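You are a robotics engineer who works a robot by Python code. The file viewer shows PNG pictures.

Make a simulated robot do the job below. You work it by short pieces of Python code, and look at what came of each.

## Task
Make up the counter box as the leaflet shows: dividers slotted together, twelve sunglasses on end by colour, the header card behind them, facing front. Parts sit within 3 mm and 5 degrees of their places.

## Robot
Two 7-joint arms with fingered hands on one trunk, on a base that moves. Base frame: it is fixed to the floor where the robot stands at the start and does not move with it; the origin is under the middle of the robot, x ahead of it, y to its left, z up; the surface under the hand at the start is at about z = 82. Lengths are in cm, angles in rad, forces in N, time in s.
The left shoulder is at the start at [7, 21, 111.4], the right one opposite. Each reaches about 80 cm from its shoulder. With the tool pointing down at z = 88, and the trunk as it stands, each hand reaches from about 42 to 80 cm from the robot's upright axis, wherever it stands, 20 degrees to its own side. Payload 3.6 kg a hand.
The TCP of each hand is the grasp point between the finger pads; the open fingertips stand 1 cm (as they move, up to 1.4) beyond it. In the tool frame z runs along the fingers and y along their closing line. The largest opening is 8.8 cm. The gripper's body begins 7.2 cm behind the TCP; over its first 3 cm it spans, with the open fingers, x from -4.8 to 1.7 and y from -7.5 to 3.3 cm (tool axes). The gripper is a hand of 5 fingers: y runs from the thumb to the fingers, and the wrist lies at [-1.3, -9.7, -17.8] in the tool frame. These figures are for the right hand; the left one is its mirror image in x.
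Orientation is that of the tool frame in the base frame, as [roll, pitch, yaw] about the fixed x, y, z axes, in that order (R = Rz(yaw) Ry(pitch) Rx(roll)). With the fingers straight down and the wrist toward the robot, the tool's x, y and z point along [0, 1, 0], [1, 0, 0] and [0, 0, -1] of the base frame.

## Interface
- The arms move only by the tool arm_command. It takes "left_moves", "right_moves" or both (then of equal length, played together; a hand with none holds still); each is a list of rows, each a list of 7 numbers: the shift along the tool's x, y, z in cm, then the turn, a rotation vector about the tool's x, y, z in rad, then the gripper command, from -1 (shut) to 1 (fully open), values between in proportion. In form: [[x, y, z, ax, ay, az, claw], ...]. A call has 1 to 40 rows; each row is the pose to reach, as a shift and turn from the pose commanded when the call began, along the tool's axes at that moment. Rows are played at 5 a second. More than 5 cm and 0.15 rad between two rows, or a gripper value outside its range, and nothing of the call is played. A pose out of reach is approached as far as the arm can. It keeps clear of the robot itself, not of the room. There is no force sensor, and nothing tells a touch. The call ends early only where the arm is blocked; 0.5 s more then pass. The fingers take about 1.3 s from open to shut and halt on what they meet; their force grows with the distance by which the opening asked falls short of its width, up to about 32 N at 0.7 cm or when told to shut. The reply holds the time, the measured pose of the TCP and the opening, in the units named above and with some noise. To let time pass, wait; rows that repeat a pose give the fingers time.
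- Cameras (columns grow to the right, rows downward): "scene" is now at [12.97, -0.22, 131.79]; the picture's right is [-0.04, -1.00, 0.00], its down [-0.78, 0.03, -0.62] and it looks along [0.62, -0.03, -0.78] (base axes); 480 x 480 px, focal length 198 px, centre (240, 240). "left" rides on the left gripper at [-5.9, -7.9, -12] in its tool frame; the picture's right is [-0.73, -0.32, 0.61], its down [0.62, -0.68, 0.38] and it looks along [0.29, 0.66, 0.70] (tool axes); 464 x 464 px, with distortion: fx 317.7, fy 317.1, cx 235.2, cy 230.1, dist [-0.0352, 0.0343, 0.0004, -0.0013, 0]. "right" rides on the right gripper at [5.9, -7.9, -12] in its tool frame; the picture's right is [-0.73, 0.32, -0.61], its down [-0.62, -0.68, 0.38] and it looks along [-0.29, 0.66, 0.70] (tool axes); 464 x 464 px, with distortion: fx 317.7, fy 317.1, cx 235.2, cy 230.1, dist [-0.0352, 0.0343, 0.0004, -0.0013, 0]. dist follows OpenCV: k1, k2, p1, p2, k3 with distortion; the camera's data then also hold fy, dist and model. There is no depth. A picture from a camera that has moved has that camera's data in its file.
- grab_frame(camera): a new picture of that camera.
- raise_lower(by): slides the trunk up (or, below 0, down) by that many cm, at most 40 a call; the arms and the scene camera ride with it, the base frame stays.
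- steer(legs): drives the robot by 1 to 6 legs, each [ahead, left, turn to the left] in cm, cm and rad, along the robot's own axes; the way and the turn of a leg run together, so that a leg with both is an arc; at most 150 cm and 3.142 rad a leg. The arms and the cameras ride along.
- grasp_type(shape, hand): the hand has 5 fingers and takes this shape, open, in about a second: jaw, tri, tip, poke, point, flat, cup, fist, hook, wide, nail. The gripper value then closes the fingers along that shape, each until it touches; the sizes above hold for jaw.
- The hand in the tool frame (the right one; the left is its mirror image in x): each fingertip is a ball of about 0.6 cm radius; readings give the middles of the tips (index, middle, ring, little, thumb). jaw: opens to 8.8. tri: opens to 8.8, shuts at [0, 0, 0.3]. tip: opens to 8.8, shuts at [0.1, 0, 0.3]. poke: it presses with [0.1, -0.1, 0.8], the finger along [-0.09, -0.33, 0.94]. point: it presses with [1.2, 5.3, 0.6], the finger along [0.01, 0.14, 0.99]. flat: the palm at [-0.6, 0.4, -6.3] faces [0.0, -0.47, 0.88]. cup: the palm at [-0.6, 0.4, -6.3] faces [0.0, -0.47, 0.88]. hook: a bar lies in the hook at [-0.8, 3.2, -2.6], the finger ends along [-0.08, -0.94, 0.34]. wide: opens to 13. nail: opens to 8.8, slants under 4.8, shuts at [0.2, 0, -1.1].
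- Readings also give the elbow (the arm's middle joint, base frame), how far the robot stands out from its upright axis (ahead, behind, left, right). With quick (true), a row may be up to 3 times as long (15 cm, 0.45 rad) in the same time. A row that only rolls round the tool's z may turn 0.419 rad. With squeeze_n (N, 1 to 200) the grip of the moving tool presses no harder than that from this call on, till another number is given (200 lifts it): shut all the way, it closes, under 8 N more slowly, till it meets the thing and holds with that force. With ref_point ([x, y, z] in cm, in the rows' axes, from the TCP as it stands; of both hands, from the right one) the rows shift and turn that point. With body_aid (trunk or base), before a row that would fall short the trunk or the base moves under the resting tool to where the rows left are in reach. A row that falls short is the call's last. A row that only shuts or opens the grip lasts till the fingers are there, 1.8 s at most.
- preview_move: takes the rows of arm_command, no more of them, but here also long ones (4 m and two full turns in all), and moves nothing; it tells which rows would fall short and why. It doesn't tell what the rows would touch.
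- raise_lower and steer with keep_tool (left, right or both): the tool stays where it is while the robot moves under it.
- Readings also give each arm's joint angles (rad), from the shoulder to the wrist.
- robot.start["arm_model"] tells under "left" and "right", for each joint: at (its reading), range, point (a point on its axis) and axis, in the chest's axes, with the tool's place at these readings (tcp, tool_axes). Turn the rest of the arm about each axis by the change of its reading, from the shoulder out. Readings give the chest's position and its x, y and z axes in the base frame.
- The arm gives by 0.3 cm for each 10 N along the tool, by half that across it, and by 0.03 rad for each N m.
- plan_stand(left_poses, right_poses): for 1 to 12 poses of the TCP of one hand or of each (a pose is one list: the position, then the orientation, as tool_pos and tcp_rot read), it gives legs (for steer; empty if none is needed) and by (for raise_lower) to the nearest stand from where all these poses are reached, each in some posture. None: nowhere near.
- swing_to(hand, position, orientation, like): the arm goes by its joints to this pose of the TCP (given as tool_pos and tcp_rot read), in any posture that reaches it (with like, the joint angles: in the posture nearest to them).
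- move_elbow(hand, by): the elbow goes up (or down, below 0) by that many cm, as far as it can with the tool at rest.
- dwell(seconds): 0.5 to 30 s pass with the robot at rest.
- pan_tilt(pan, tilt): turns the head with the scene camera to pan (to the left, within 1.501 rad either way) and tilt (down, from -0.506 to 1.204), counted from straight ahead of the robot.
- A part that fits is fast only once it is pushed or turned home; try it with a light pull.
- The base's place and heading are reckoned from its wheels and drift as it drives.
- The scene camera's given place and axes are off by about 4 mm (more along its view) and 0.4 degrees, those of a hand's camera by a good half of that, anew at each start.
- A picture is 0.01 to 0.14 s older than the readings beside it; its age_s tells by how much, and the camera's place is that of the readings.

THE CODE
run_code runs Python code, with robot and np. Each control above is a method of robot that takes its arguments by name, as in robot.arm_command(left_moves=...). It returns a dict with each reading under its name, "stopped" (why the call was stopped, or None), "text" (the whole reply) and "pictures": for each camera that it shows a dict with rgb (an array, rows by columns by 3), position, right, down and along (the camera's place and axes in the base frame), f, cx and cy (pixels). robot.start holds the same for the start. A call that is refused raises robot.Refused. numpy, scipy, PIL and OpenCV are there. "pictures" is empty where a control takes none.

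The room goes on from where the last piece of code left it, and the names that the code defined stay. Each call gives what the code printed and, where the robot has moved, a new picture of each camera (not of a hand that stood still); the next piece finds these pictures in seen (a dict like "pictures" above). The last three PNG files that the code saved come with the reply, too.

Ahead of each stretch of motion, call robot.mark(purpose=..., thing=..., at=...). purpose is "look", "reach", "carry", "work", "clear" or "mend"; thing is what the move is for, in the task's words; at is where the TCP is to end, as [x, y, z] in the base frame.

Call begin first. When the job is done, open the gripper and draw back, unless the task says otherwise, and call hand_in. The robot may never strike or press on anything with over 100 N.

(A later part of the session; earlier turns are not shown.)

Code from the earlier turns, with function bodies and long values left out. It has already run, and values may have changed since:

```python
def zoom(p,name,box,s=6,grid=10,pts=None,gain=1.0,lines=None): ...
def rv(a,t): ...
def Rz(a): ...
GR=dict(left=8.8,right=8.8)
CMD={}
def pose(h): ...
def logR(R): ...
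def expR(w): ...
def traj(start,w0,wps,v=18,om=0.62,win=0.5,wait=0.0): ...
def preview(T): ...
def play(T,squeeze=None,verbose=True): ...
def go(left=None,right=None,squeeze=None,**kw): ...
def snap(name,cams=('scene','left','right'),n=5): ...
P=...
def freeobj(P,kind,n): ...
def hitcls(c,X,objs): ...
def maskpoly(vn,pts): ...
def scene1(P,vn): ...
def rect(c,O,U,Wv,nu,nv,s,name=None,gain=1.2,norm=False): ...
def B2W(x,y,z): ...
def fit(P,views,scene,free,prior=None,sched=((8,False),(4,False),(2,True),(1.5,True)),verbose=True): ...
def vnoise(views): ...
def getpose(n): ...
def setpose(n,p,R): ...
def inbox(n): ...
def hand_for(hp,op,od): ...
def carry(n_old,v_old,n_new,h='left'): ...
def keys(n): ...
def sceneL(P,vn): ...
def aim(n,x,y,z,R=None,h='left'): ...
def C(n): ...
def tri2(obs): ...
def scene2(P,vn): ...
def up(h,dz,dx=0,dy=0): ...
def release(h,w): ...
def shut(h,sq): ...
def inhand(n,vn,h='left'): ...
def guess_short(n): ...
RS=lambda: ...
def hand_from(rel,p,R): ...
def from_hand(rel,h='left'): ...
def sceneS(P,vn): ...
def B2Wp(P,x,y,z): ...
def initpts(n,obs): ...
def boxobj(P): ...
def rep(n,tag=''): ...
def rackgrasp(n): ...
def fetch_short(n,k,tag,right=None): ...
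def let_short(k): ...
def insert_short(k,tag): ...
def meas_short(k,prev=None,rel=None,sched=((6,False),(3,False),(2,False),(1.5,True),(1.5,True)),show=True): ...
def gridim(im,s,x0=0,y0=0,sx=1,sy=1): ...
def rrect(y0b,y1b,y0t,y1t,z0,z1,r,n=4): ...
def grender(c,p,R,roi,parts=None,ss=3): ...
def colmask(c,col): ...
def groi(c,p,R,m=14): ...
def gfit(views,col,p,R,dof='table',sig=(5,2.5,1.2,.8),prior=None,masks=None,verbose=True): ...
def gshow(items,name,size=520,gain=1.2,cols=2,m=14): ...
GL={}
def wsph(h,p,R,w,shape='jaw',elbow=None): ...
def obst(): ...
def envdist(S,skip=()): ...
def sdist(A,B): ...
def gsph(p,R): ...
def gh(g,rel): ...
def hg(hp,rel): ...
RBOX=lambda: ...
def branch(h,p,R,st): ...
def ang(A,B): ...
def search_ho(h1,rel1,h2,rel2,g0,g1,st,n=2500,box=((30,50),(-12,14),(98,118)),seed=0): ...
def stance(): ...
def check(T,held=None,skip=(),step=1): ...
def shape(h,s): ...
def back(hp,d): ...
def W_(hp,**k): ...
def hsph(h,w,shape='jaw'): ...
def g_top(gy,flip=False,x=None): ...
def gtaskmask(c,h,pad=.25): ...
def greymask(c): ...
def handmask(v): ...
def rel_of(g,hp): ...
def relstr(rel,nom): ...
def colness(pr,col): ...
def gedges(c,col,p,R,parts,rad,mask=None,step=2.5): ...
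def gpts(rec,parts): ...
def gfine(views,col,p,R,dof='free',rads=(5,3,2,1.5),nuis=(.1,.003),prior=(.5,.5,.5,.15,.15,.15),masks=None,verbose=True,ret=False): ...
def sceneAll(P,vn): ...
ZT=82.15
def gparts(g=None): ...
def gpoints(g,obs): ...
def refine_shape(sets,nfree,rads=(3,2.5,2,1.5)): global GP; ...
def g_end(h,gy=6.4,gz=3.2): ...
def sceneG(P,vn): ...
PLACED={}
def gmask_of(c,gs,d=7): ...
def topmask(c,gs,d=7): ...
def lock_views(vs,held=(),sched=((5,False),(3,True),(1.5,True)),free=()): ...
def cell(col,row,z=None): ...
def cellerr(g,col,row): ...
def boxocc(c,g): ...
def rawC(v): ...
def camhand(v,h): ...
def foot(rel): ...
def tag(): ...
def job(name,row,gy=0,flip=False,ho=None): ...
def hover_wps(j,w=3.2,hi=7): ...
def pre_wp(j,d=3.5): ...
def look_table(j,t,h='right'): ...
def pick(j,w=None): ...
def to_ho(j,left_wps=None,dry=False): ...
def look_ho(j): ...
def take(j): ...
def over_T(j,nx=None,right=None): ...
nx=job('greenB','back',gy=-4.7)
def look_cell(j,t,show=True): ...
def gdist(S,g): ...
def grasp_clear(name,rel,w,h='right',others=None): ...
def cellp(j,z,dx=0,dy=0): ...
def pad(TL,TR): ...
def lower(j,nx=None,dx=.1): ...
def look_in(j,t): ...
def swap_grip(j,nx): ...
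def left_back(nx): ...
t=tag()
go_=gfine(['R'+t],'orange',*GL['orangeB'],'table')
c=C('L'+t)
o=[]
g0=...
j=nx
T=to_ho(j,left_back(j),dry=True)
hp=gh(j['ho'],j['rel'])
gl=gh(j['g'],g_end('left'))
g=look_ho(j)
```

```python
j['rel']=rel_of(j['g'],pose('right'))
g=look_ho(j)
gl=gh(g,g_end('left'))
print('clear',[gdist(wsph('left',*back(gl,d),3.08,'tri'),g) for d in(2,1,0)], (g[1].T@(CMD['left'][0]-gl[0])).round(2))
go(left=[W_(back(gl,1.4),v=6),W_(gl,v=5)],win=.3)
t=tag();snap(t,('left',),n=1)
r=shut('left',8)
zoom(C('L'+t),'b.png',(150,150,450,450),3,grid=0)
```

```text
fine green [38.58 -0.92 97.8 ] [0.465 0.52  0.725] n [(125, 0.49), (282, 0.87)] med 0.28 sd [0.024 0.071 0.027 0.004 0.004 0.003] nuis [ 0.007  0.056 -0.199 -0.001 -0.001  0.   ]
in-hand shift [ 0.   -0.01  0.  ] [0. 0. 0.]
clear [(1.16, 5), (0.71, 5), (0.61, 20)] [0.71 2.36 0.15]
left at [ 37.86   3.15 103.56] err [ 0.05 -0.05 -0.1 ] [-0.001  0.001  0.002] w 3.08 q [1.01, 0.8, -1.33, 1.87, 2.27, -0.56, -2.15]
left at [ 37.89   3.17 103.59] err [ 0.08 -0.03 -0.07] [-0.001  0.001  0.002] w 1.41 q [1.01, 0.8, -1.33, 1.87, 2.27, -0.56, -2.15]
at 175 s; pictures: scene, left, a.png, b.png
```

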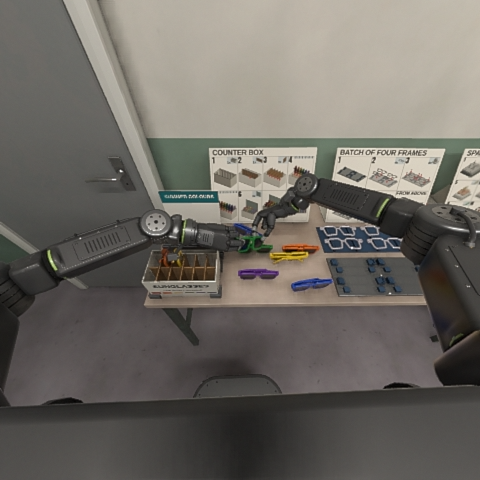

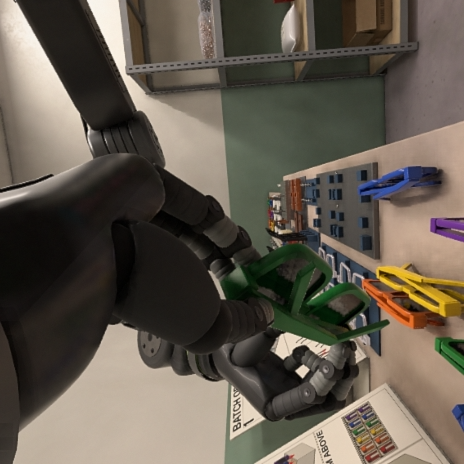

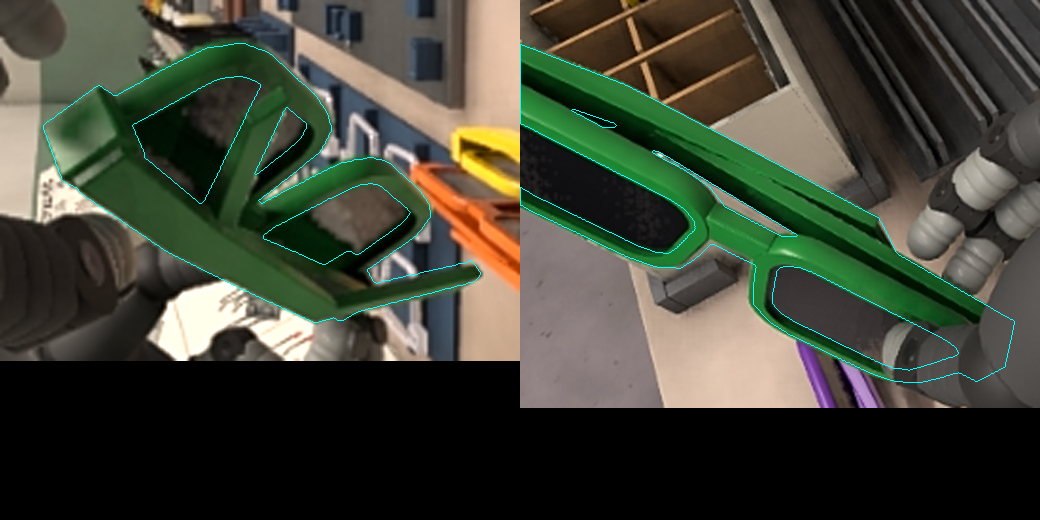

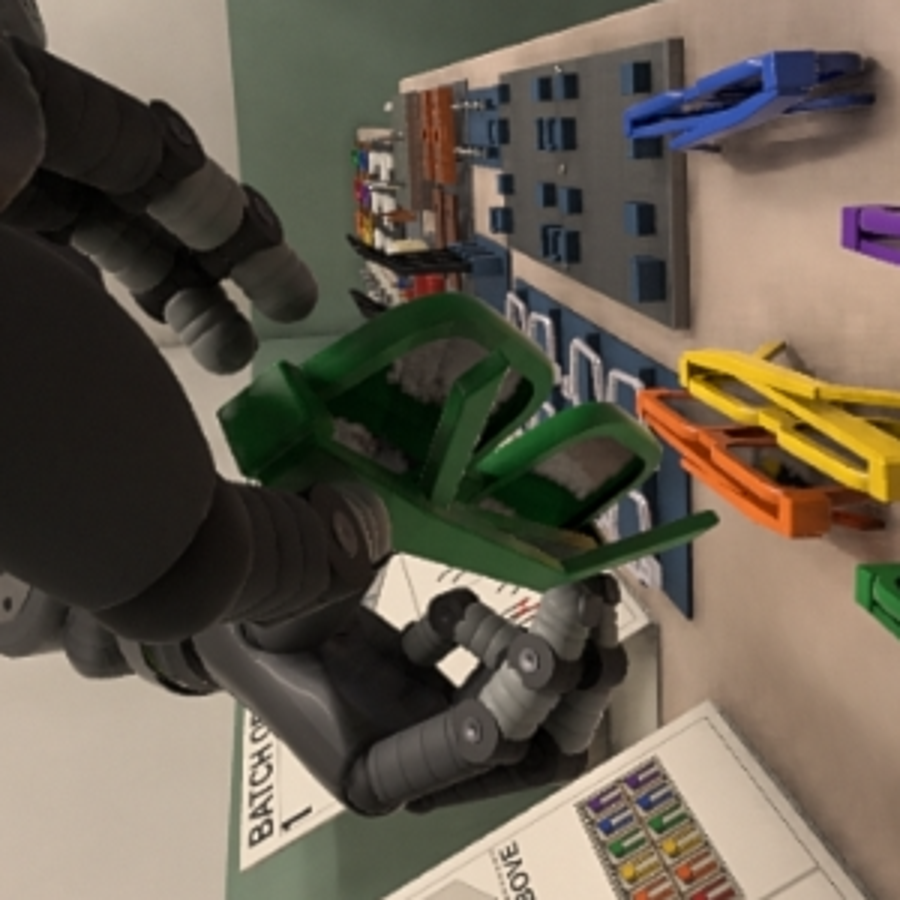

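```python
release('right',3.2)
j['relL']=np.array([.95,6.35,3.25]),g_end('left')[1]
nx=job('blueA','back');print(grasp_clear('blueA',nx['rel'],3.1))
T,b=over_T(j,nx);check(T,held={'left':j['relL']},skip=('boxfill',))
def footpath(T,rel,step=2):
    for p,R,w in T['left'][::step]:
        g=hg((p,R),rel);print((g[0]+g[1]@[1.2,-6.94,2.2]).round(1),end=' ')
    print()
footpath(T,j['relL']);preview(T);
```

```text
right at [44.15 -4.17 97.68] err [ 0.06 -0.11 -0.01] [-0.001 -0.     0.   ] w 3.12 q [1.34, 0.6, -1.65, 1.21, 2.22, -1.03, -0.06]
{'blueA': (0.32, 5)}
18 rows {'left env': (8.23, 'box:32', 0), 'left margin': (0.46, '', 11), 'right env': (4.8, 'header:32', 16), 'right margin': (0.37, '', 15), 'hands': (8.57, '', 15), 'glasses env': (0.14, 'box:0', 15), 'glasses-other hand': (0.19, '', 0)}
[44.  -5.2 95.3] [44.  -4.6 95.2] [43.9 -0.8 94.9] [43.3  4.5 94.8] [42.3  9.8 95.3] [40.9 15.  96.3] [39.9 18.2 96. ] [39.8 18.5 93.7] [39.8 18.5 93.3] 
18 rows: every row is in reach
left fingertips at the last pose, as now bent (base frame): [[40.1, 17.2, 106.3], [41.5, 17.1, 106.3], [42.9, 18.6, 112.0], [43.9, 18.7, 112.5], [40.8, 19.7, 106.4]]
right fingertips at the last pose, as now bent (base frame): [[59.7, -3.0, 89.0], [58.9, -4.3, 89.0], [55.8, -4.0, 94.0], [55.2, -4.8, 94.6], [55.5, -1.4, 89.0]]
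at 177 s; pictures: scene, right
```

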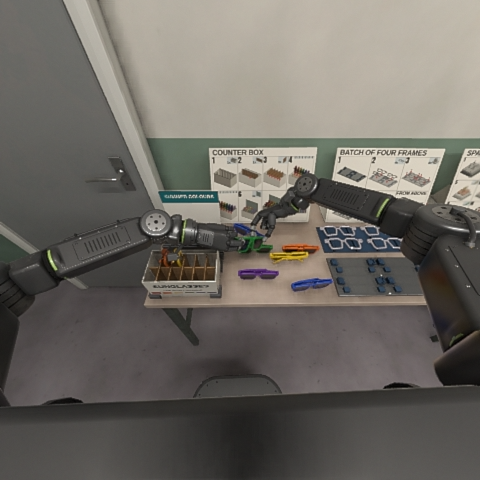

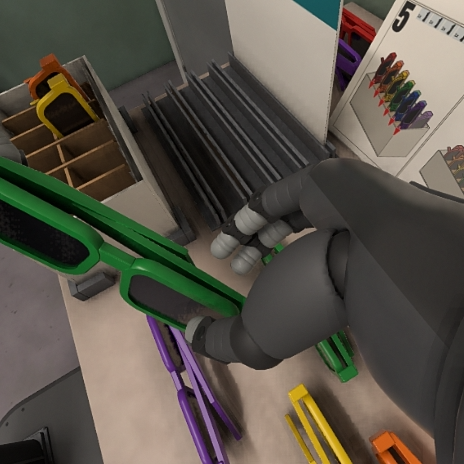

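```python
robot.mark(purpose='carry',thing=j['thing'],at=b[0].round(1).tolist())
play(T)
t=tag();snap(t,('left','right'))
items=[look_cell(j,t),look_table(nx,t)]
def look_placed(v,keys,prior=(.3,.3,.1,.05,.05,.1)):
    c=C(v);o=[]
    for col,row in keys:
        g0=cell(col,row);g0=(g0[0]+Rz(P['bw'])@[-.1,0,0],rv([0,1,0],-.045)@g0[1]);g0=(g0[0]+[.1,0,0],g0[1])
        m=boxocc(c,g0)
        oth=[cell(col,r2) for r2 in('back','front') if r2!=row and (col,r2) in PLACED]
        try:
            gg=gfine([v],col,*g0,prior=prior,rads=(6,4,3,2,1.5),masks=[m],verbose=False);print(col,row,cellerr(gg,col,row));o.append((v,*gg))
        except Exception as e: print(col,row,'not seen')
    return o
items+=look_placed('L'+t,list(PLACED))
gshow(items,'a.png',m=30)
```

```text
left at [ 40.81  18.11 106.61] err [ 0.01 -0.1   0.02] [ 0.001 -0.002 -0.001] w 1.31 q [1.66, 0.88, -1.76, 1.7, 2.13, -1.01, -0.97]
right at [57.42 -2.48 89.28] err [ 0.03  0.02 -0.05] [-0.    -0.001  0.002] w 3.17 q [1.41, 0.03, -2.09, 0.86, 1.05, -1.06, 1.74]
L46 [0.057 0.103 0.063 0.001 0.001 0.   ]; 
fine green [ 37.57  17.43 100.3 ] [1.212 1.171 1.198] n [(149, 0.57)] med 0.38 sd [0.02  0.03  0.061 0.003 0.003 0.012] nuis []
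gfit  foot [2.500e-01 1.000e-02 1.095e+01] mid [ 0.08  0.04 10.95] turn [-0.3 -1.4  0.8] deg
gfine foot [ 0.18  0.09 10.98] mid [ 0.05  0.07 10.98] turn [ 0.2 -1.1 -0.4] deg
[0.91 6.23 3.32] [ 0.019  0.006 -0.003]
fine blue [56.33 -1.76 82.21] [ 0.    -0.001 -0.548] n [(174, 0.65)] med 0.25 sd [0.04  0.021 0.076 0.004 0.004 0.004] nuis []
blueA moved by [-0.11  0.14  0.  ] 0.006
orange back foot [ 0.23 -0.08  0.11] mid [-0.17  0.12  0.09] turn [-1.6 -3.2 -0.2] deg
yellow back foot [ 0.23 -0.25  0.14] mid [-0.17 -0.16  0.12] turn [-0.8 -3.3  3. ] deg
at 181 s; pictures: scene, right, left, a.png
```

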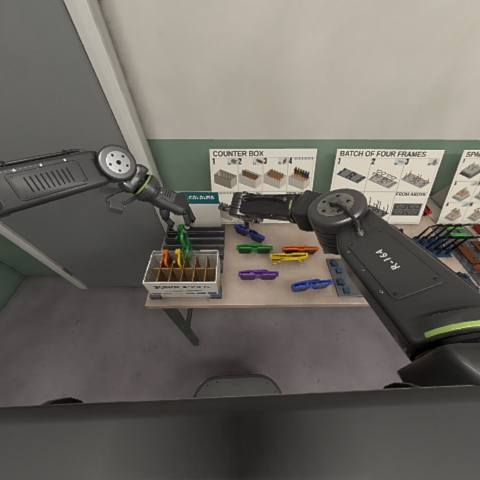

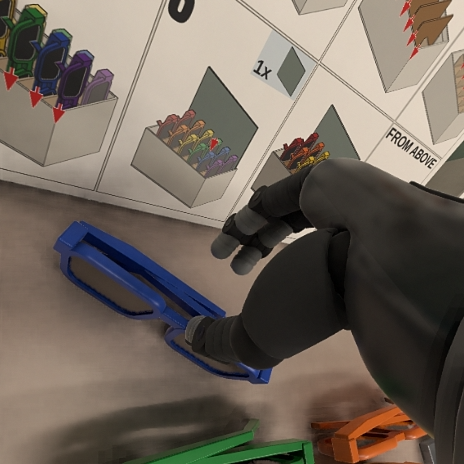

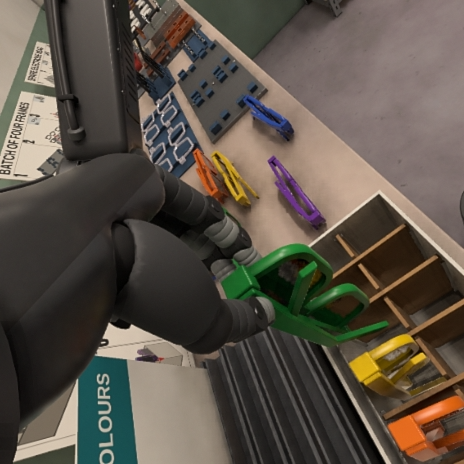

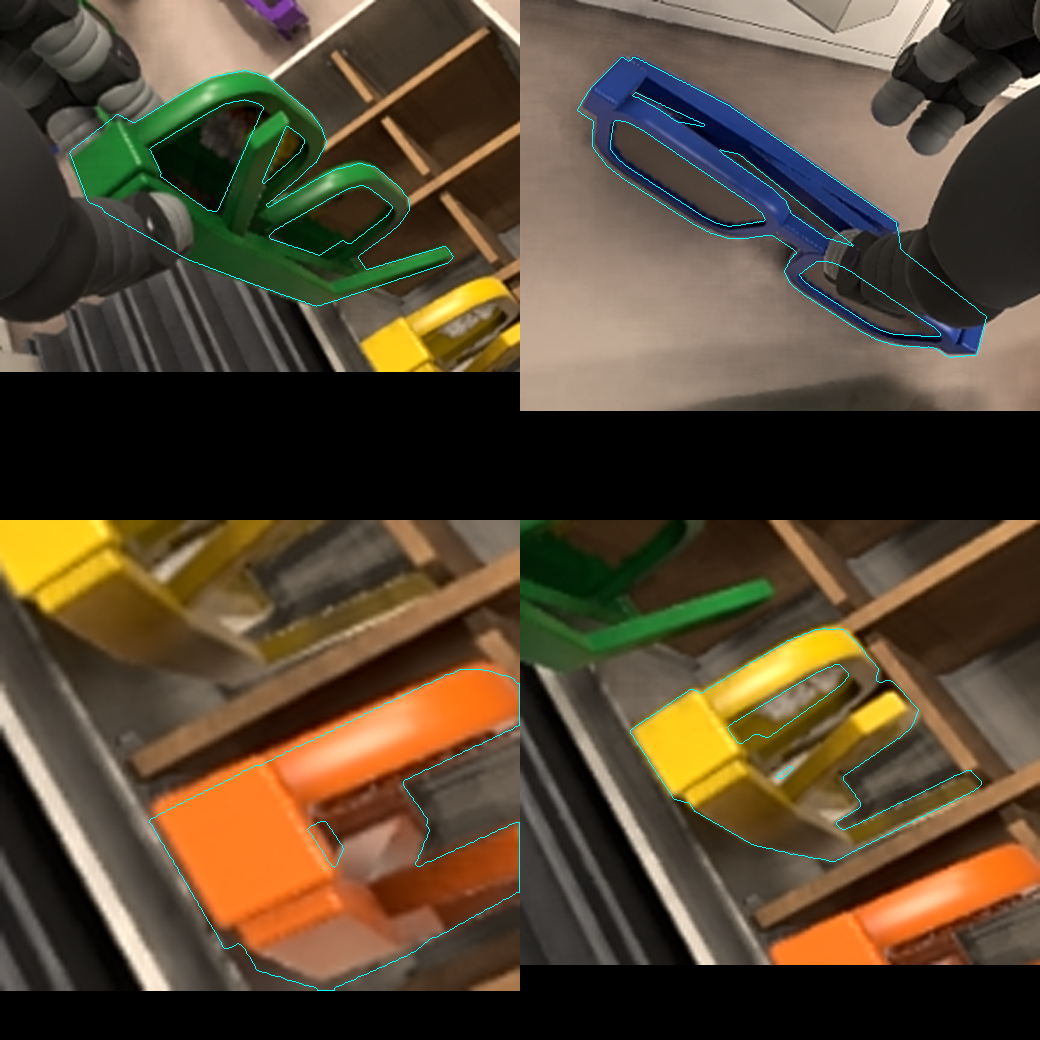

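```python
def cam_pose(c): return np.array(c['position']),np.c_[c['right'],c['down'],c['along']]
def in_cam(v,g): p,R=cam_pose(C(v));return R.T@(g[0]-p),R.T@g[1]
def from_cam(v,gc): p,R=cam_pose(C(v));return p+R@gc[0],R@gc[1]
g39=(np.array([37.87,20.9,100.38]),expR(np.array([1.242,1.173,1.177])))
g39=gfine(['L39'],'yellow',*g39,prior=(.1,.1,.1,.05,.05,.05),rads=(3,2,1.5))
gc=in_cam('L39',g39)
for v in('L39','L40','L41'): print(v,cellerr(from_cam(v,gc),'yellow','back'))
gshow([('L39',*g39),('L40',*from_cam('L40',gc))],'a.png',size=700,m=4,gain=1.5)
```

```text
fine yellow [ 37.88  20.9  100.38] [1.243 1.17  1.175] n [(210, 0.72)] med 0.33 sd [0.018 0.026 0.053 0.003 0.003 0.01 ] nuis []
L39 foot [ 0.27 -0.04 11.02] mid [ 0.3  -0.1  11.02] turn [ 0.5  0.3 -1.6] deg
L40 foot [0.17 0.1  0.  ] mid [0.17 0.11 0.  ] turn [-0.1 -0.1 -0.2] deg
L41 foot [ 0.21  0.13 -0.05] mid [ 0.21  0.13 -0.05] turn [ 0.  -0.  -0.2] deg
at 181 s; pictures: a.png
```

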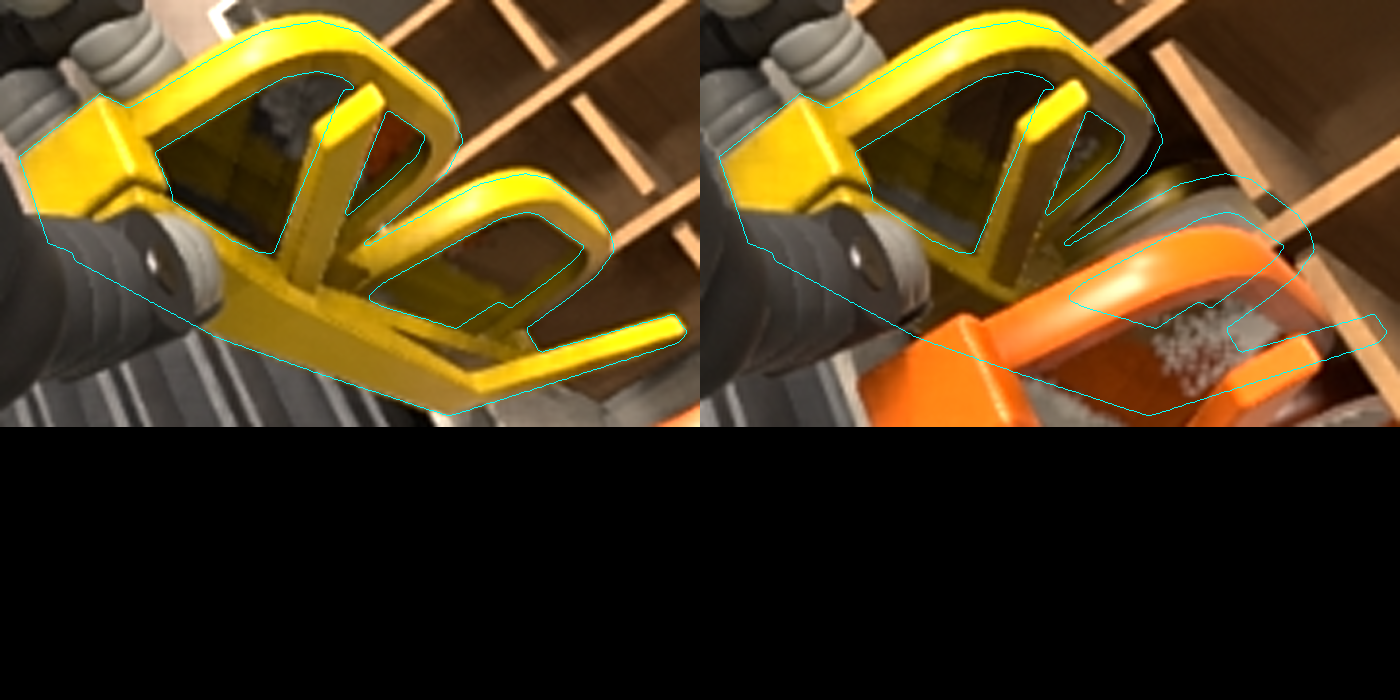

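```python
def lower(j,nx=None,dx=.05,z=83.0):
    rel=j['relL2'];H=lambda z,d=0:gh(cellp(j,z,d),rel)
    TL=traj(CMD['left'],GR['left'],[W_(H(92.8),v=3),W_(H(89.5),v=5),W_(H(z,dx),v=8)],win=.3)
    robot.mark(purpose='carry',thing=j['thing'],at=H(P['zs'],dx)[0].round(1).tolist())
    if nx:
        gp=gh(GL[nx['name']],nx['rel']);TR=traj(CMD['right'],GR['right'],[W_(back(gp,2),v=4),W_(gp,v=3)],win=.3,wait=.6);play(pad(TL,TR))
    else: play({'left':TL})
    j['gc']=in_cam(j['v'],j['g'])
def look_in(j,t):
    v='L'+t;g0=hg(CMD['left'],j['relL2']);lock_views([v],[g0]);c=C(v);g0=from_cam(v,j['gc'])
    print('unmoved',cellerr(g0,j['col'],j['row']))
    g=gfine([v],j['col'],*g0,prior=(.08,.08,.05,.025,.025,.02),rads=(6,4,3,2,1.5),masks=[boxocc(c,g0)])
    print('now    ',cellerr(g,j['col'],j['row']));j['g']=g;j['relL3']=rel_of(g,CMD['left']);return [(v,*g0),(v,*g)]
j['v']='L46'
lower(j,nx)
t=tag();snap(t,('left','right'))
gshow(look_in(j,t)+[('R'+t,*GL[nx['name']])],'a.png',m=6,gain=1.5)
```

```text
left at [40.92 18.14 96.18] err [ 0.01 -0.03  0.01] [-0.     0.    -0.002] w 1.28 q [1.46, 0.82, -1.82, 1.59, 2.1, -0.87, -1.11]
right at [57.26 -2.48 85.87] err [-0.02 -0.13  0.04] [-0.002 -0.001  0.002] w 3.17 q [1.32, -0.02, -2.09, 0.72, 1.03, -1.0, 1.71]
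L47 [-0.     0.144  0.11   0.005 -0.    -0.   ]; 
unmoved foot [0.05 0.01 0.52] mid [0.09 0.03 0.52] turn [-0.2  0.3 -0. ] deg
fine green [37.66 17.13 89.99] [1.233 1.223 1.194] n [(58, 0.38)] med 0.43 sd [0.048 0.036 0.048 0.005 0.011 0.016] nuis []
now     foot [-0.07 -0.16  0.58] mid [ 0.12 -0.17  0.57] turn [0.1 1.5 1. ] deg
at 184 s; pictures: scene, right, left, a.png
```

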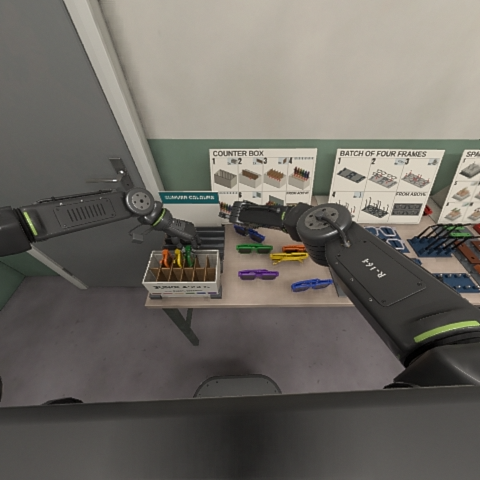

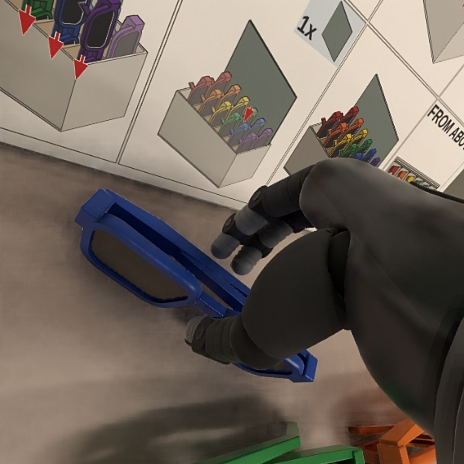

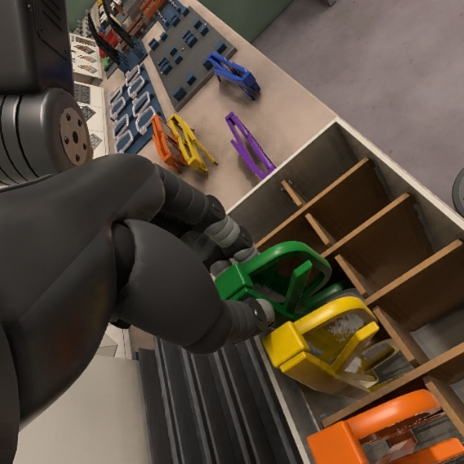

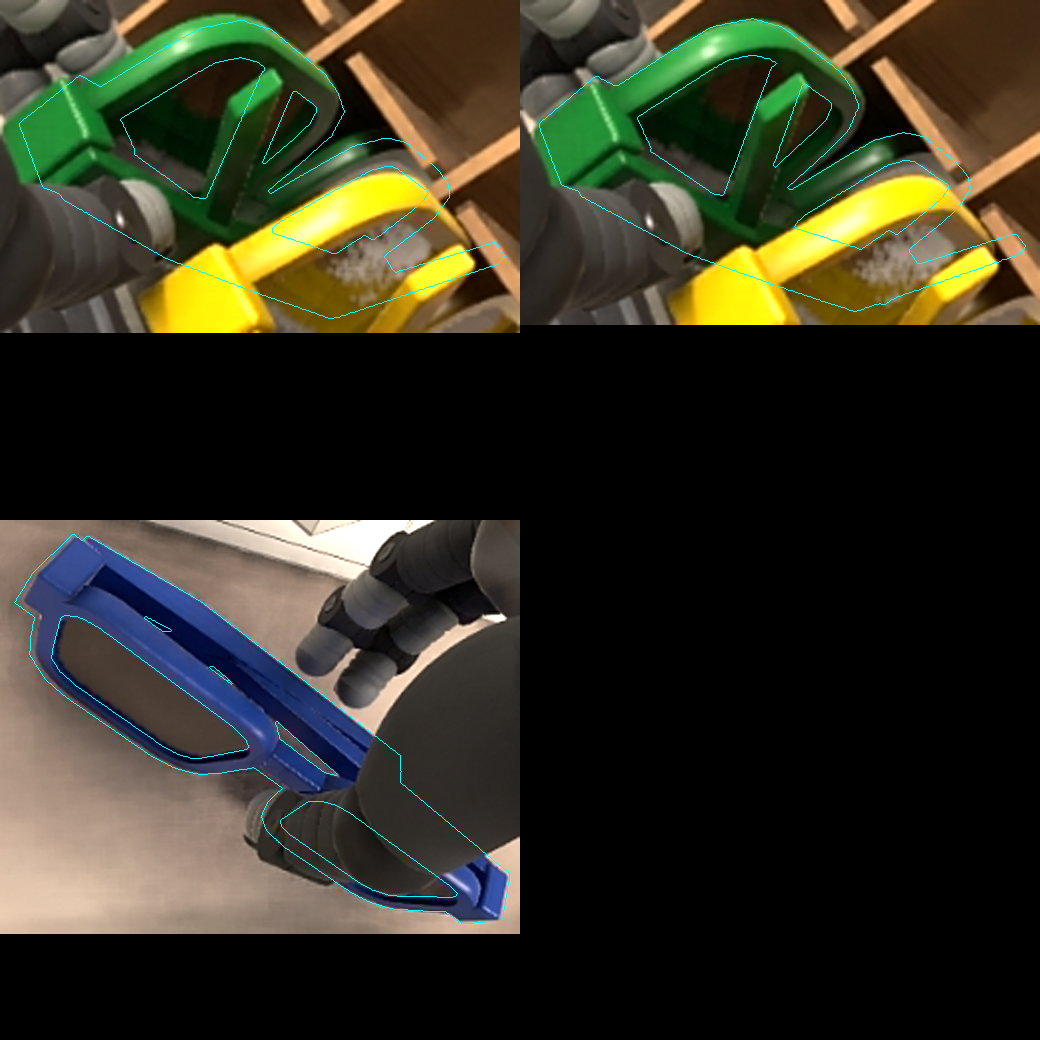

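```python
def seat(j,dx=.05,yaw=-.008):
    c=cellp(j,P['zs']+.03,dx);m=np.array([1.2,0,2.2]);R=Rz(yaw)@c[1];c=(c[0]+c[1]@m-R@m,R)
    go(left=[W_(gh(c,j['relL3']),v=3)],win=.2)
def swap_grip(j,nx):
    robot.mark(purpose='clear',thing=j['thing'],at=up('left',3.5).round(1).tolist())
    T={'left':[(CMD['left'][0]+[0,-.12,0],CMD['left'][1],2.0)]}
    if nx: T['right']=[(*CMD['right'],0)]
    r=play(T,squeeze=8)
    PLACED[j['col'],j['row']]=cell(j['col'],j['row']);GL.pop(j['name'],None)
    if nx:
        nx['w']=r['right_width']
        if not 1.0<nx['w']<2.1: raise RuntimeError('odd width')
seat(j)
t=tag();snap(t,('left',));it=look_in(j,t)
gshow(it,'a.png',m=6,gain=1.5)
```

```text
left at [40.53 18.34 95.67] err [-0.16  0.    0.02] [-0.001  0.002 -0.   ] w 1.28 q [1.44, 0.83, -1.81, 1.6, 2.09, -0.85, -1.14]
L48 [ 0.006  0.059  0.021  0.005 -0.001 -0.004]; 
unmoved foot [0.15 0.14 0.  ] mid [ 0.02  0.19 -0.  ] turn [-0.4 -1.1 -1.1] deg
fine green [37.56 17.35 89.46] [1.228 1.199 1.184] n [(68, 0.44)] med 0.52 sd [0.047 0.038 0.046 0.006 0.011 0.017] nuis []
now     foot [-0.04 -0.    0.08] mid [0.03 0.01 0.08] turn [-0.1  0.6 -0.1] deg
at 185 s; pictures: scene, left, a.png
```

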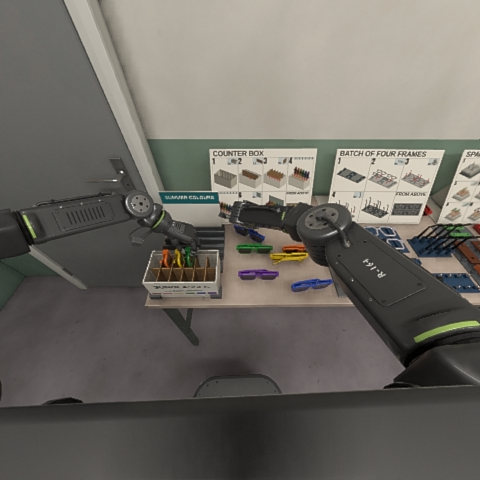

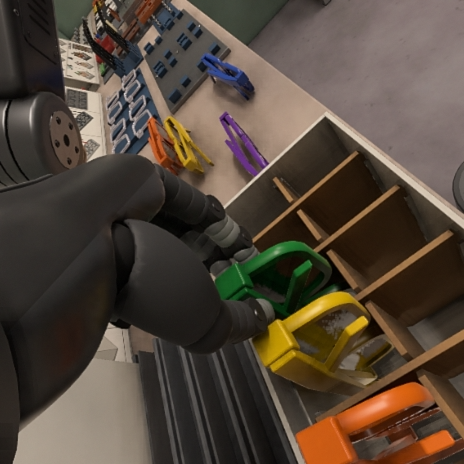

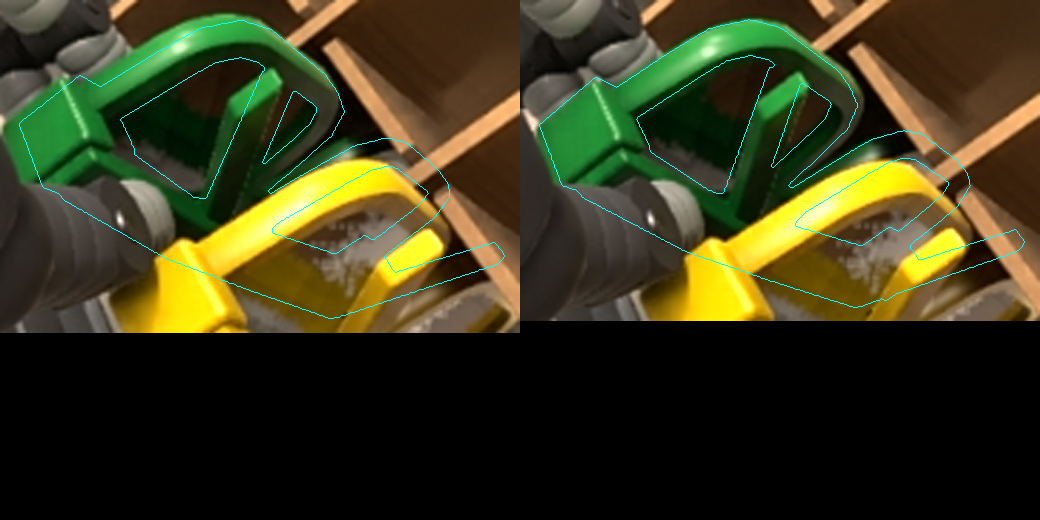

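```python
swap_grip(j,nx)
t=tag();snap(t,('left','right'))
lock_views(['L'+t],[cell('green','back')])
it=look_placed('L'+t,list(PLACED))
j=nx
g=gfine(['R'+t],j['col'],*GL[j['name']],'table')
gshow(it+[('R'+t,*g)],'a.png',m=10,gain=1.4)
T=to_ho(j,left_back(j),dry=True)
```

```text
left at [40.58 18.16 95.76] err [-0.11 -0.06  0.11] [-0.002  0.004  0.004] w 1.68 q [1.44, 0.82, -1.81, 1.6, 2.08, -0.85, -1.13]
right at [57.26 -2.46 85.86] err [-0.02 -0.11  0.03] [-0.002 -0.001  0.002] w 1.72 q [1.32, -0.02, -2.09, 0.72, 1.03, -1.0, 1.71]
L49 [-0.085  0.117 -0.075  0.004  0.001  0.001]; 
orange back foot [ 0.27 -0.03  0.11] mid [-0.01  0.04  0.1 ] turn [-0.5 -2.3 -2.4] deg
yellow back foot [ 0.21 -0.28  0.12] mid [-0.18 -0.08  0.11] turn [-1.7 -3.2  2.5] deg
green back foot [-0.12 -0.14  0.14] mid [-0.08 -0.13  0.14] turn [-0.1  0.4 -3.8] deg
fine blue [56.24 -1.76 82.19] [-0.    -0.001 -0.556] n [(116, 0.55)] med 0.14 sd [0.043 0.021 0.064 0.004 0.004 0.005] nuis []
17 rows {'left env': (2.3, 'box:20', 0), 'left margin': (0.53, '', 1), 'right env': (3.32, 'table:20', 0), 'right margin': (0.37, '', 1), 'hands': (5.9, '', 9), 'glasses env': (0.46, 'table:1', 0), 'glasses-other hand': (2.12, '', 16)}
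at 186 s; pictures: scene, right, left, a.png
```

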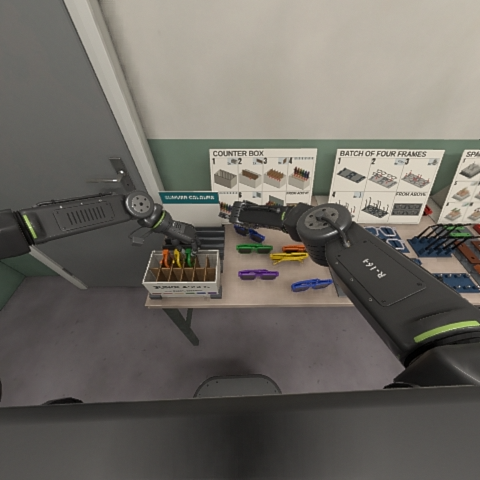

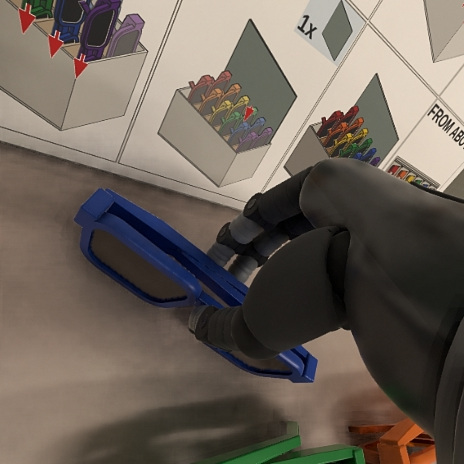

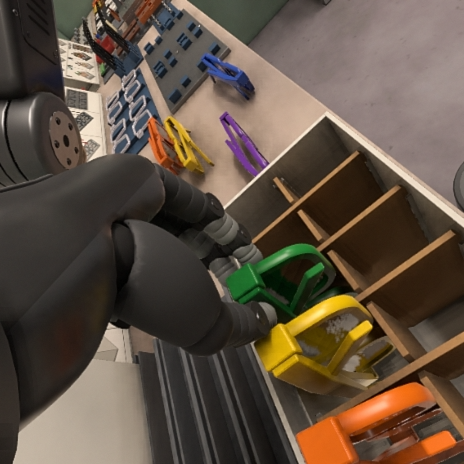

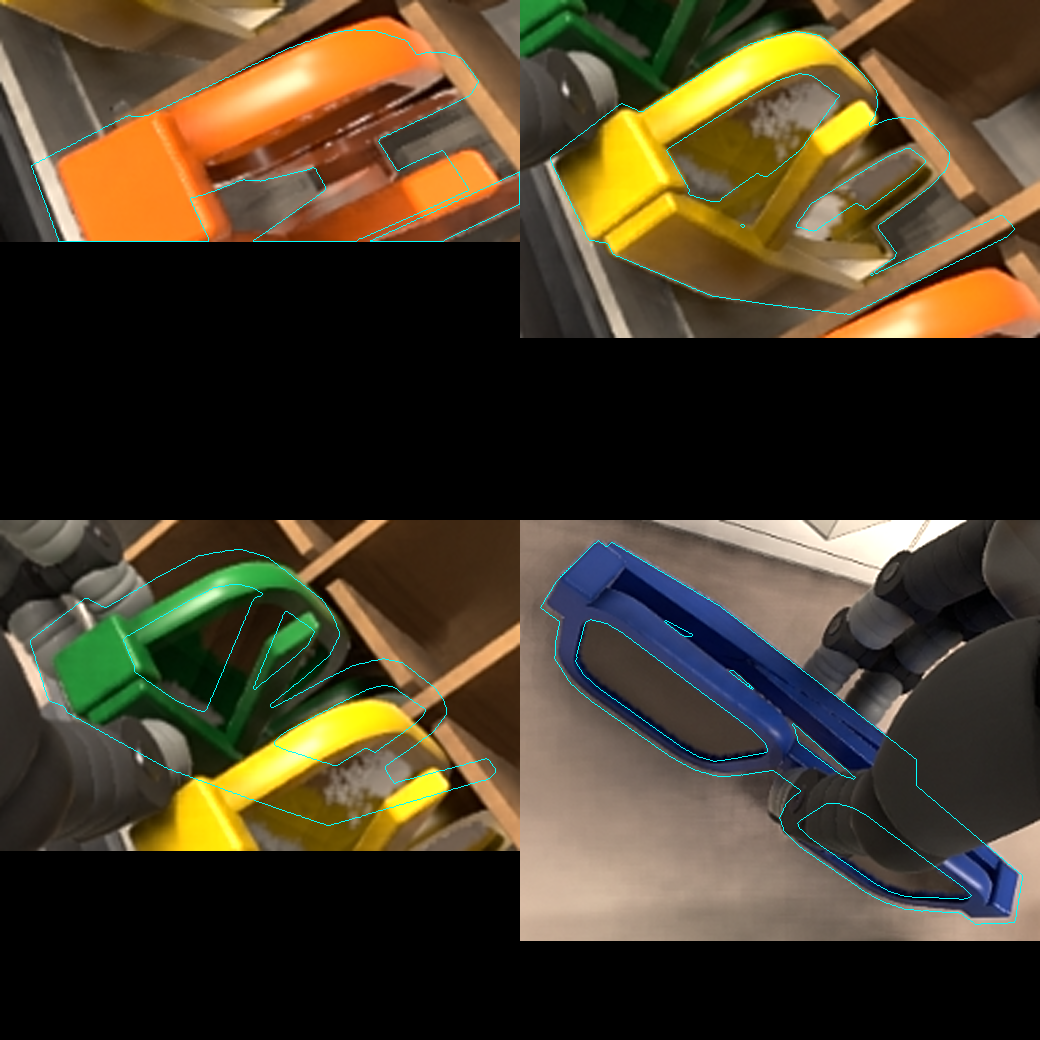

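```python
def settled(col,row,f=.1):
    c=cell(col,row);th=(.33+f)/9.4;Q=expR(Rz(P['bw'])@[0,-th,0]);ft=np.array([1.2,-6.94,2.7]);R=Q@c[1]
    return c[0]+c[1]@ft+Rz(P['bw'])@[f,0,0]-R@ft,R
def look_placed(v,keys,prior=(.15,.15,.05,.03,.02,.06)):
    c=C(v);o=[]
    for col,row in keys:
        g0=settled(col,row);m=boxocc(c,g0)
        try:
            gg=gfine([v],col,*g0,prior=prior,rads=(7,5,3,2,1.5),masks=[m],verbose=False);print(col,row,cellerr(gg,col,row));o.append((v,*gg))
        except Exception as e: print(col,row,'not seen')
    return o
def left_back(nx): return [dict(p=up('left',1,dy=-.1),R=CMD['left'][1],v=4,w=2.3),dict(p=up('left',3.5,dy=-.1),R=CMD['left'][1],v=10),W_(pre_wp(nx),w=3.0)]
it=look_placed('L'+t,[('green','back')]);gshow(it,'b.png',m=10,gain=1.4)
to_ho(j,left_back(j));look_ho(j)
```

```text
green back foot [ 0.18  0.04 -0.03] mid [-0.07  0.18 -0.03] turn [-1.1 -2.1 -1.7] deg
17 rows {'left env': (2.09, 'box:20', 0), 'left margin': (0.53, '', 2), 'right env': (3.32, 'table:20', 0), 'right margin': (0.37, '', 1), 'hands': (6.68, '', 10), 'glasses env': (0.46, 'table:1', 0), 'glasses-other hand': (2.12, '', 16)}
left at [ 38.01   5.28 107.52] err [0.07 0.01 0.05] [-0.001  0.005  0.002] w 2.85 q [1.2, 0.82, -1.38, 1.82, 2.34, -0.78, -2.02]
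right at [ 42.15  -1.12 101.08] err [ 0.   -0.1   0.02] [-0.002  0.001 -0.005] w 1.8 q [1.31, 0.62, -1.53, 1.36, 2.1, -1.03, 0.08]
fine blue [38.87 -0.66 98.82] [0.628 0.579 0.627] n [(78, 0.38), (194, 0.93)] med 0.23 sd [0.027 0.08  0.047 0.007 0.005 0.004] nuis [ 0.027  0.081 -0.08   0.001 -0.002  0.   ]
in-hand shift [-0.18 -0.01 -0.11] [ 0.018  0.026 -0.01 ]
at 190 s; pictures: scene, right, left, b.png, a.png
```

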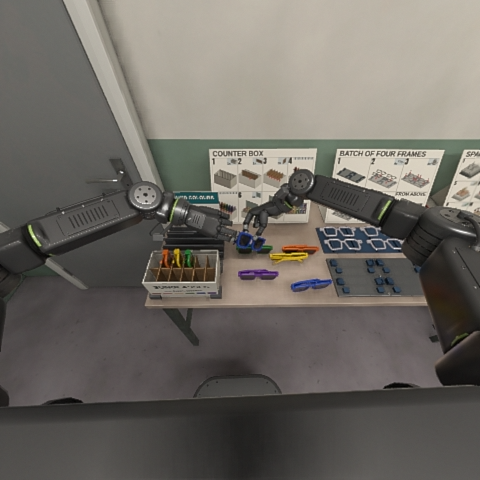

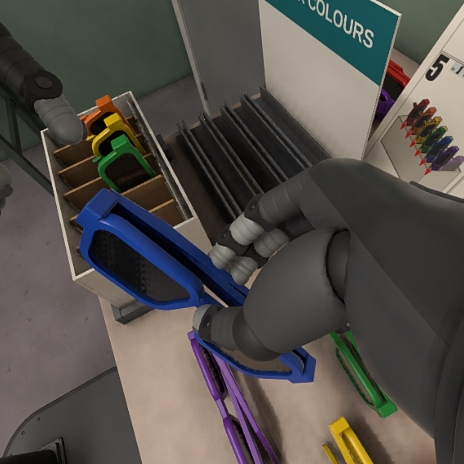

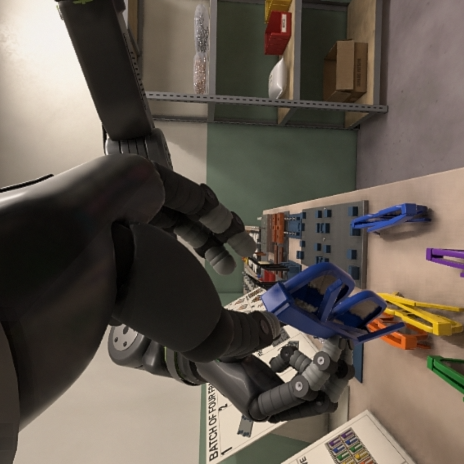

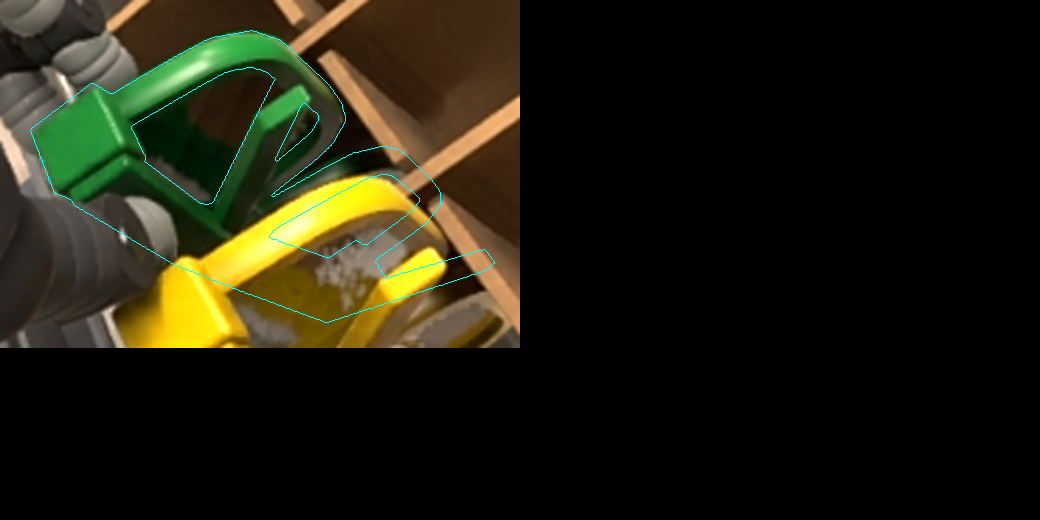

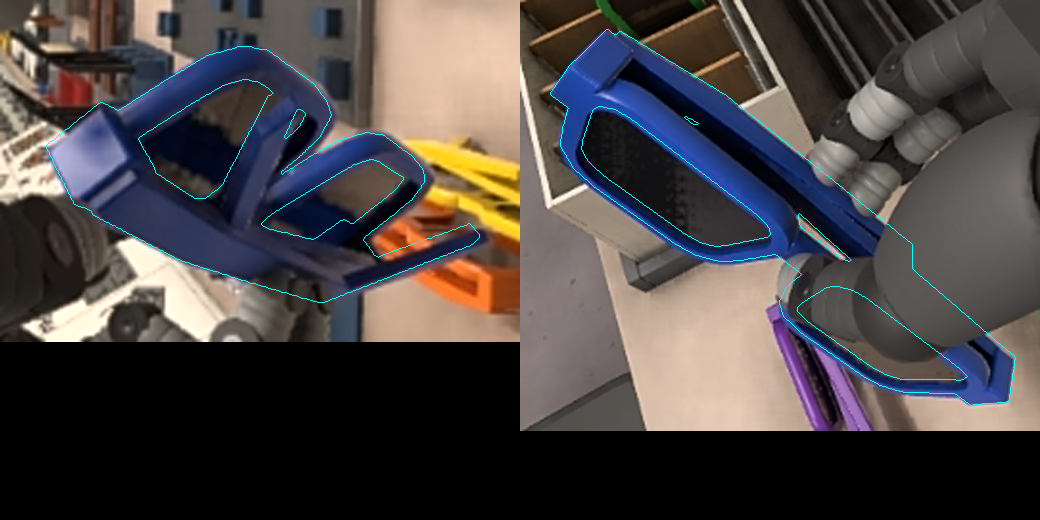

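```python
take(j);j['relL']=np.array([1.0,6.3,3.25]),g_end('left')[1]
nx=job('purpleA','back');print(grasp_clear('purpleA',nx['rel'],3.1))
T,b=over_T(j,nx);check(T,held={'left':j['relL']},skip=('boxfill',))
def gclear(T,rel,h='left'):
    o='right' if h=='left' else 'left';return [gdist(wsph(o,*T[o][i][:2],T[o][i][2],'tri'),hg(T[h][i][:2],rel))[0] for i in range(len(T[h]))]
print(gclear(T,j['relL']));footpath(T,j['relL']);preview(T);
```

```text
left at [ 39.22   2.88 105.09] err [-0.05 -0.    0.01] [ 0.005  0.001 -0.001] w 2.85 q [1.17, 0.71, -1.39, 1.71, 2.33, -0.78, -2.03]
left at [ 39.24   2.87 105.12] err [-0.03 -0.01  0.04] [ 0.005  0.001 -0.001] w 1.14 q [1.17, 0.71, -1.39, 1.71, 2.33, -0.78, -2.03]
right at [ 42.17  -1.11 101.11] err [ 0.02 -0.09  0.05] [-0.002  0.001 -0.005] w 3.05 q [1.31, 0.62, -1.53, 1.36, 2.1, -1.03, 0.08]
{'purpleA': (0.32, 5)}
16 rows {'left env': (11.75, 'box:32', 0), 'left margin': (0.49, '', 11), 'right env': (6.26, 'table:20', 14), 'right margin': (0.24, '', 12), 'hands': (4.2, '', 0), 'glasses env': (0.14, 'box:0', 15), 'glasses-other hand': (0.09, '', 0)}
[0.19, 0.67, 1.35, 1.4, 0.62, 1.01, 2.9, 5.1, 7.8, 10.14, 10.55, 11.05, 11.42, 11.5, 11.47, 11.45]
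[43.4 -5.1 95.3] [43.4 -4.7 95.3] [43.3 -1.6 95.1] [42.7  3.  95.2] [41.8  7.7 95.7] [40.6 12.2 96.6] [39.7 14.7 95.9] [39.7 14.9 93.7] 
16 rows: every row is in reach
left fingertips at the last pose, as now bent (base frame): [[39.9, 13.8, 106.3], [41.4, 13.7, 106.3], [42.8, 15.0, 112.1], [43.8, 15.1, 112.5], [40.8, 16.1, 106.3]]
right fingertips at the last pose, as now bent (base frame): [[40.2, -3.4, 88.9], [40.2, -4.9, 89.0], [37.5, -6.3, 94.0], [37.3, -7.3, 94.6], [35.8, -4.1, 89.0]]
at 195 s; pictures: scene, right, left
```

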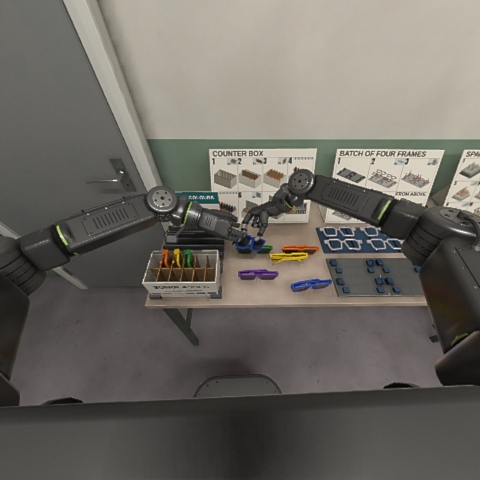

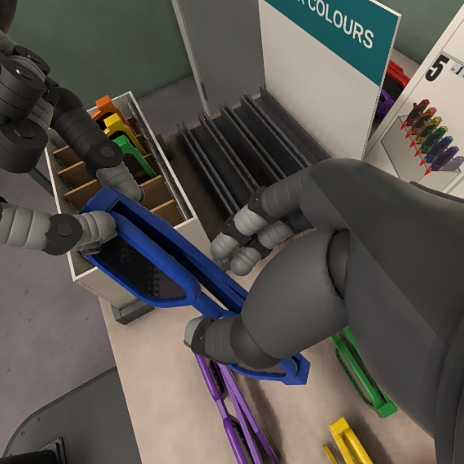

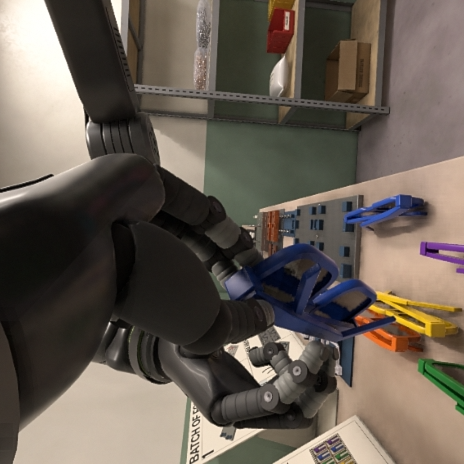

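```python
def over_T(j,nx=None,right=None,bk=3,bT=.3,pre=None):
    rel=j['relL'];a=gh(cell(j['col'],j['row'],97.4),rel);b=gh(cell(j['col'],j['row'],93.3),rel)
    rw=[W_(back(CMD['right'],bk),v=10,T=bT)]+(hover_wps(nx,w=nx.get('open',3.2)) if nx else (right or []))
    TL=traj(CMD['left'],GR['left'],(pre or [])+[W_(a),W_(b,v=9)],wait=.4);TR=traj(CMD['right'],GR['right'],rw)
    return pad(TL,TR),b
def look_cell(j,t):
    v='L'+t;g0=hg(CMD['left'],j['relL']);lock_views([v],[g0])
    same=[x for k,x in PLACED.items() if k[0]==j['col']];ms=[topmask(C(v),same)] if same else None
    g1=gfit([v],j['col'],*g0,'free',sig=(3,1.5),prior=[.1,.1,.1,.05,.05,.05],verbose=False,masks=ms)
    g=gfine([v],j['col'],*g0,prior=(.12,.12,.1,.05,.05,.04),rads=(7,5,4,3,2,1.5),masks=ms)
    print('gfit ',cellerr(g1,j['col'],j['row']));print('gfine',cellerr(g,j['col'],j['row']))
    j['g']=g;j['v']=v;j['relL2']=rel_of(g,CMD['left']);print(j['relL2'][0].round(2),logR(j['relL2'][1]@g_end('left')[1].T).round(3))
    return (v,*g)
def carry_over(j,nx,T,b,keys=None):
    robot.mark(purpose='carry',thing=j['thing'],at=b[0].round(1).tolist())
    play(T)
    t=tag();snap(t,('left','right'))
    items=[look_cell(j,t)]+([look_table(nx,t)] if nx else [])+look_placed('L'+t,keys or list(PLACED)[-2:])
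    gshow(items,'a.png',m=12,gain=1.4);return t
T,b=over_T(j,nx,bk=4.5,bT=.7);g_=gclear(T,j['relL']);print(g_);assert min(g_[3:])>1.5
t=carry_over(j,nx,T,b)
```

```text
[0.17, 0.41, 1.49, 2.75, 3.16, 3.36, 4.05, 5.68, 7.71, 10.04, 12.37, 12.11, 11.86, 11.61, 11.46, 11.44, 11.45]
left at [ 40.69  14.71 106.51] err [-0.02  0.04 -0.03] [-0.001  0.001 -0.002] w 1.0 q [1.69, 0.79, -1.82, 1.7, 2.14, -0.94, -0.91]
right at [38.05 -4.07 89.25] err [ 0.    0.1  -0.08] [0.003 0.002 0.004] w 3.05 q [1.32, 0.58, -1.97, 1.97, 0.44, -1.25, 1.8]
L51 [ 0.012 -0.007  0.061  0.002  0.    -0.   ]; 
fine blue [ 37.4   13.75 100.24] [1.173 1.214 1.151] n [(139, 0.55)] med 0.33 sd [0.023 0.031 0.062 0.003 0.004 0.012] nuis []
gfit  foot [ 0.04 -0.35 10.79] mid [-0.03 -0.02 10.78] turn [-2.7 -0.6  0.4] deg
gfine foot [ 1.000e-02 -4.100e-01  1.084e+01] mid [-0.03 -0.   10.82] turn [-3.4 -0.4  0. ] deg
[0.63 6.33 3.33] [ 0.007 -0.     0.059]
fine purple [36.86 -4.07 82.16] [-0.001 -0.005 -0.023] n [(196, 0.71)] med 0.25 sd [0.025 0.015 0.048 0.004 0.004 0.004] nuis []
purpleA moved by [-0.07  0.07  0.  ] 0.001
yellow back foot [ 0.23 -0.28 -0.02] mid [-0.15 -0.06 -0.03] turn [-1.8 -3.1  2.3] deg
green back foot [ 0.25  0.01 -0.04] mid [-0.24  0.16 -0.05] turn [-1.2 -4.  -1.1] deg
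at 199 s; pictures: scene, right, left, a.png
```

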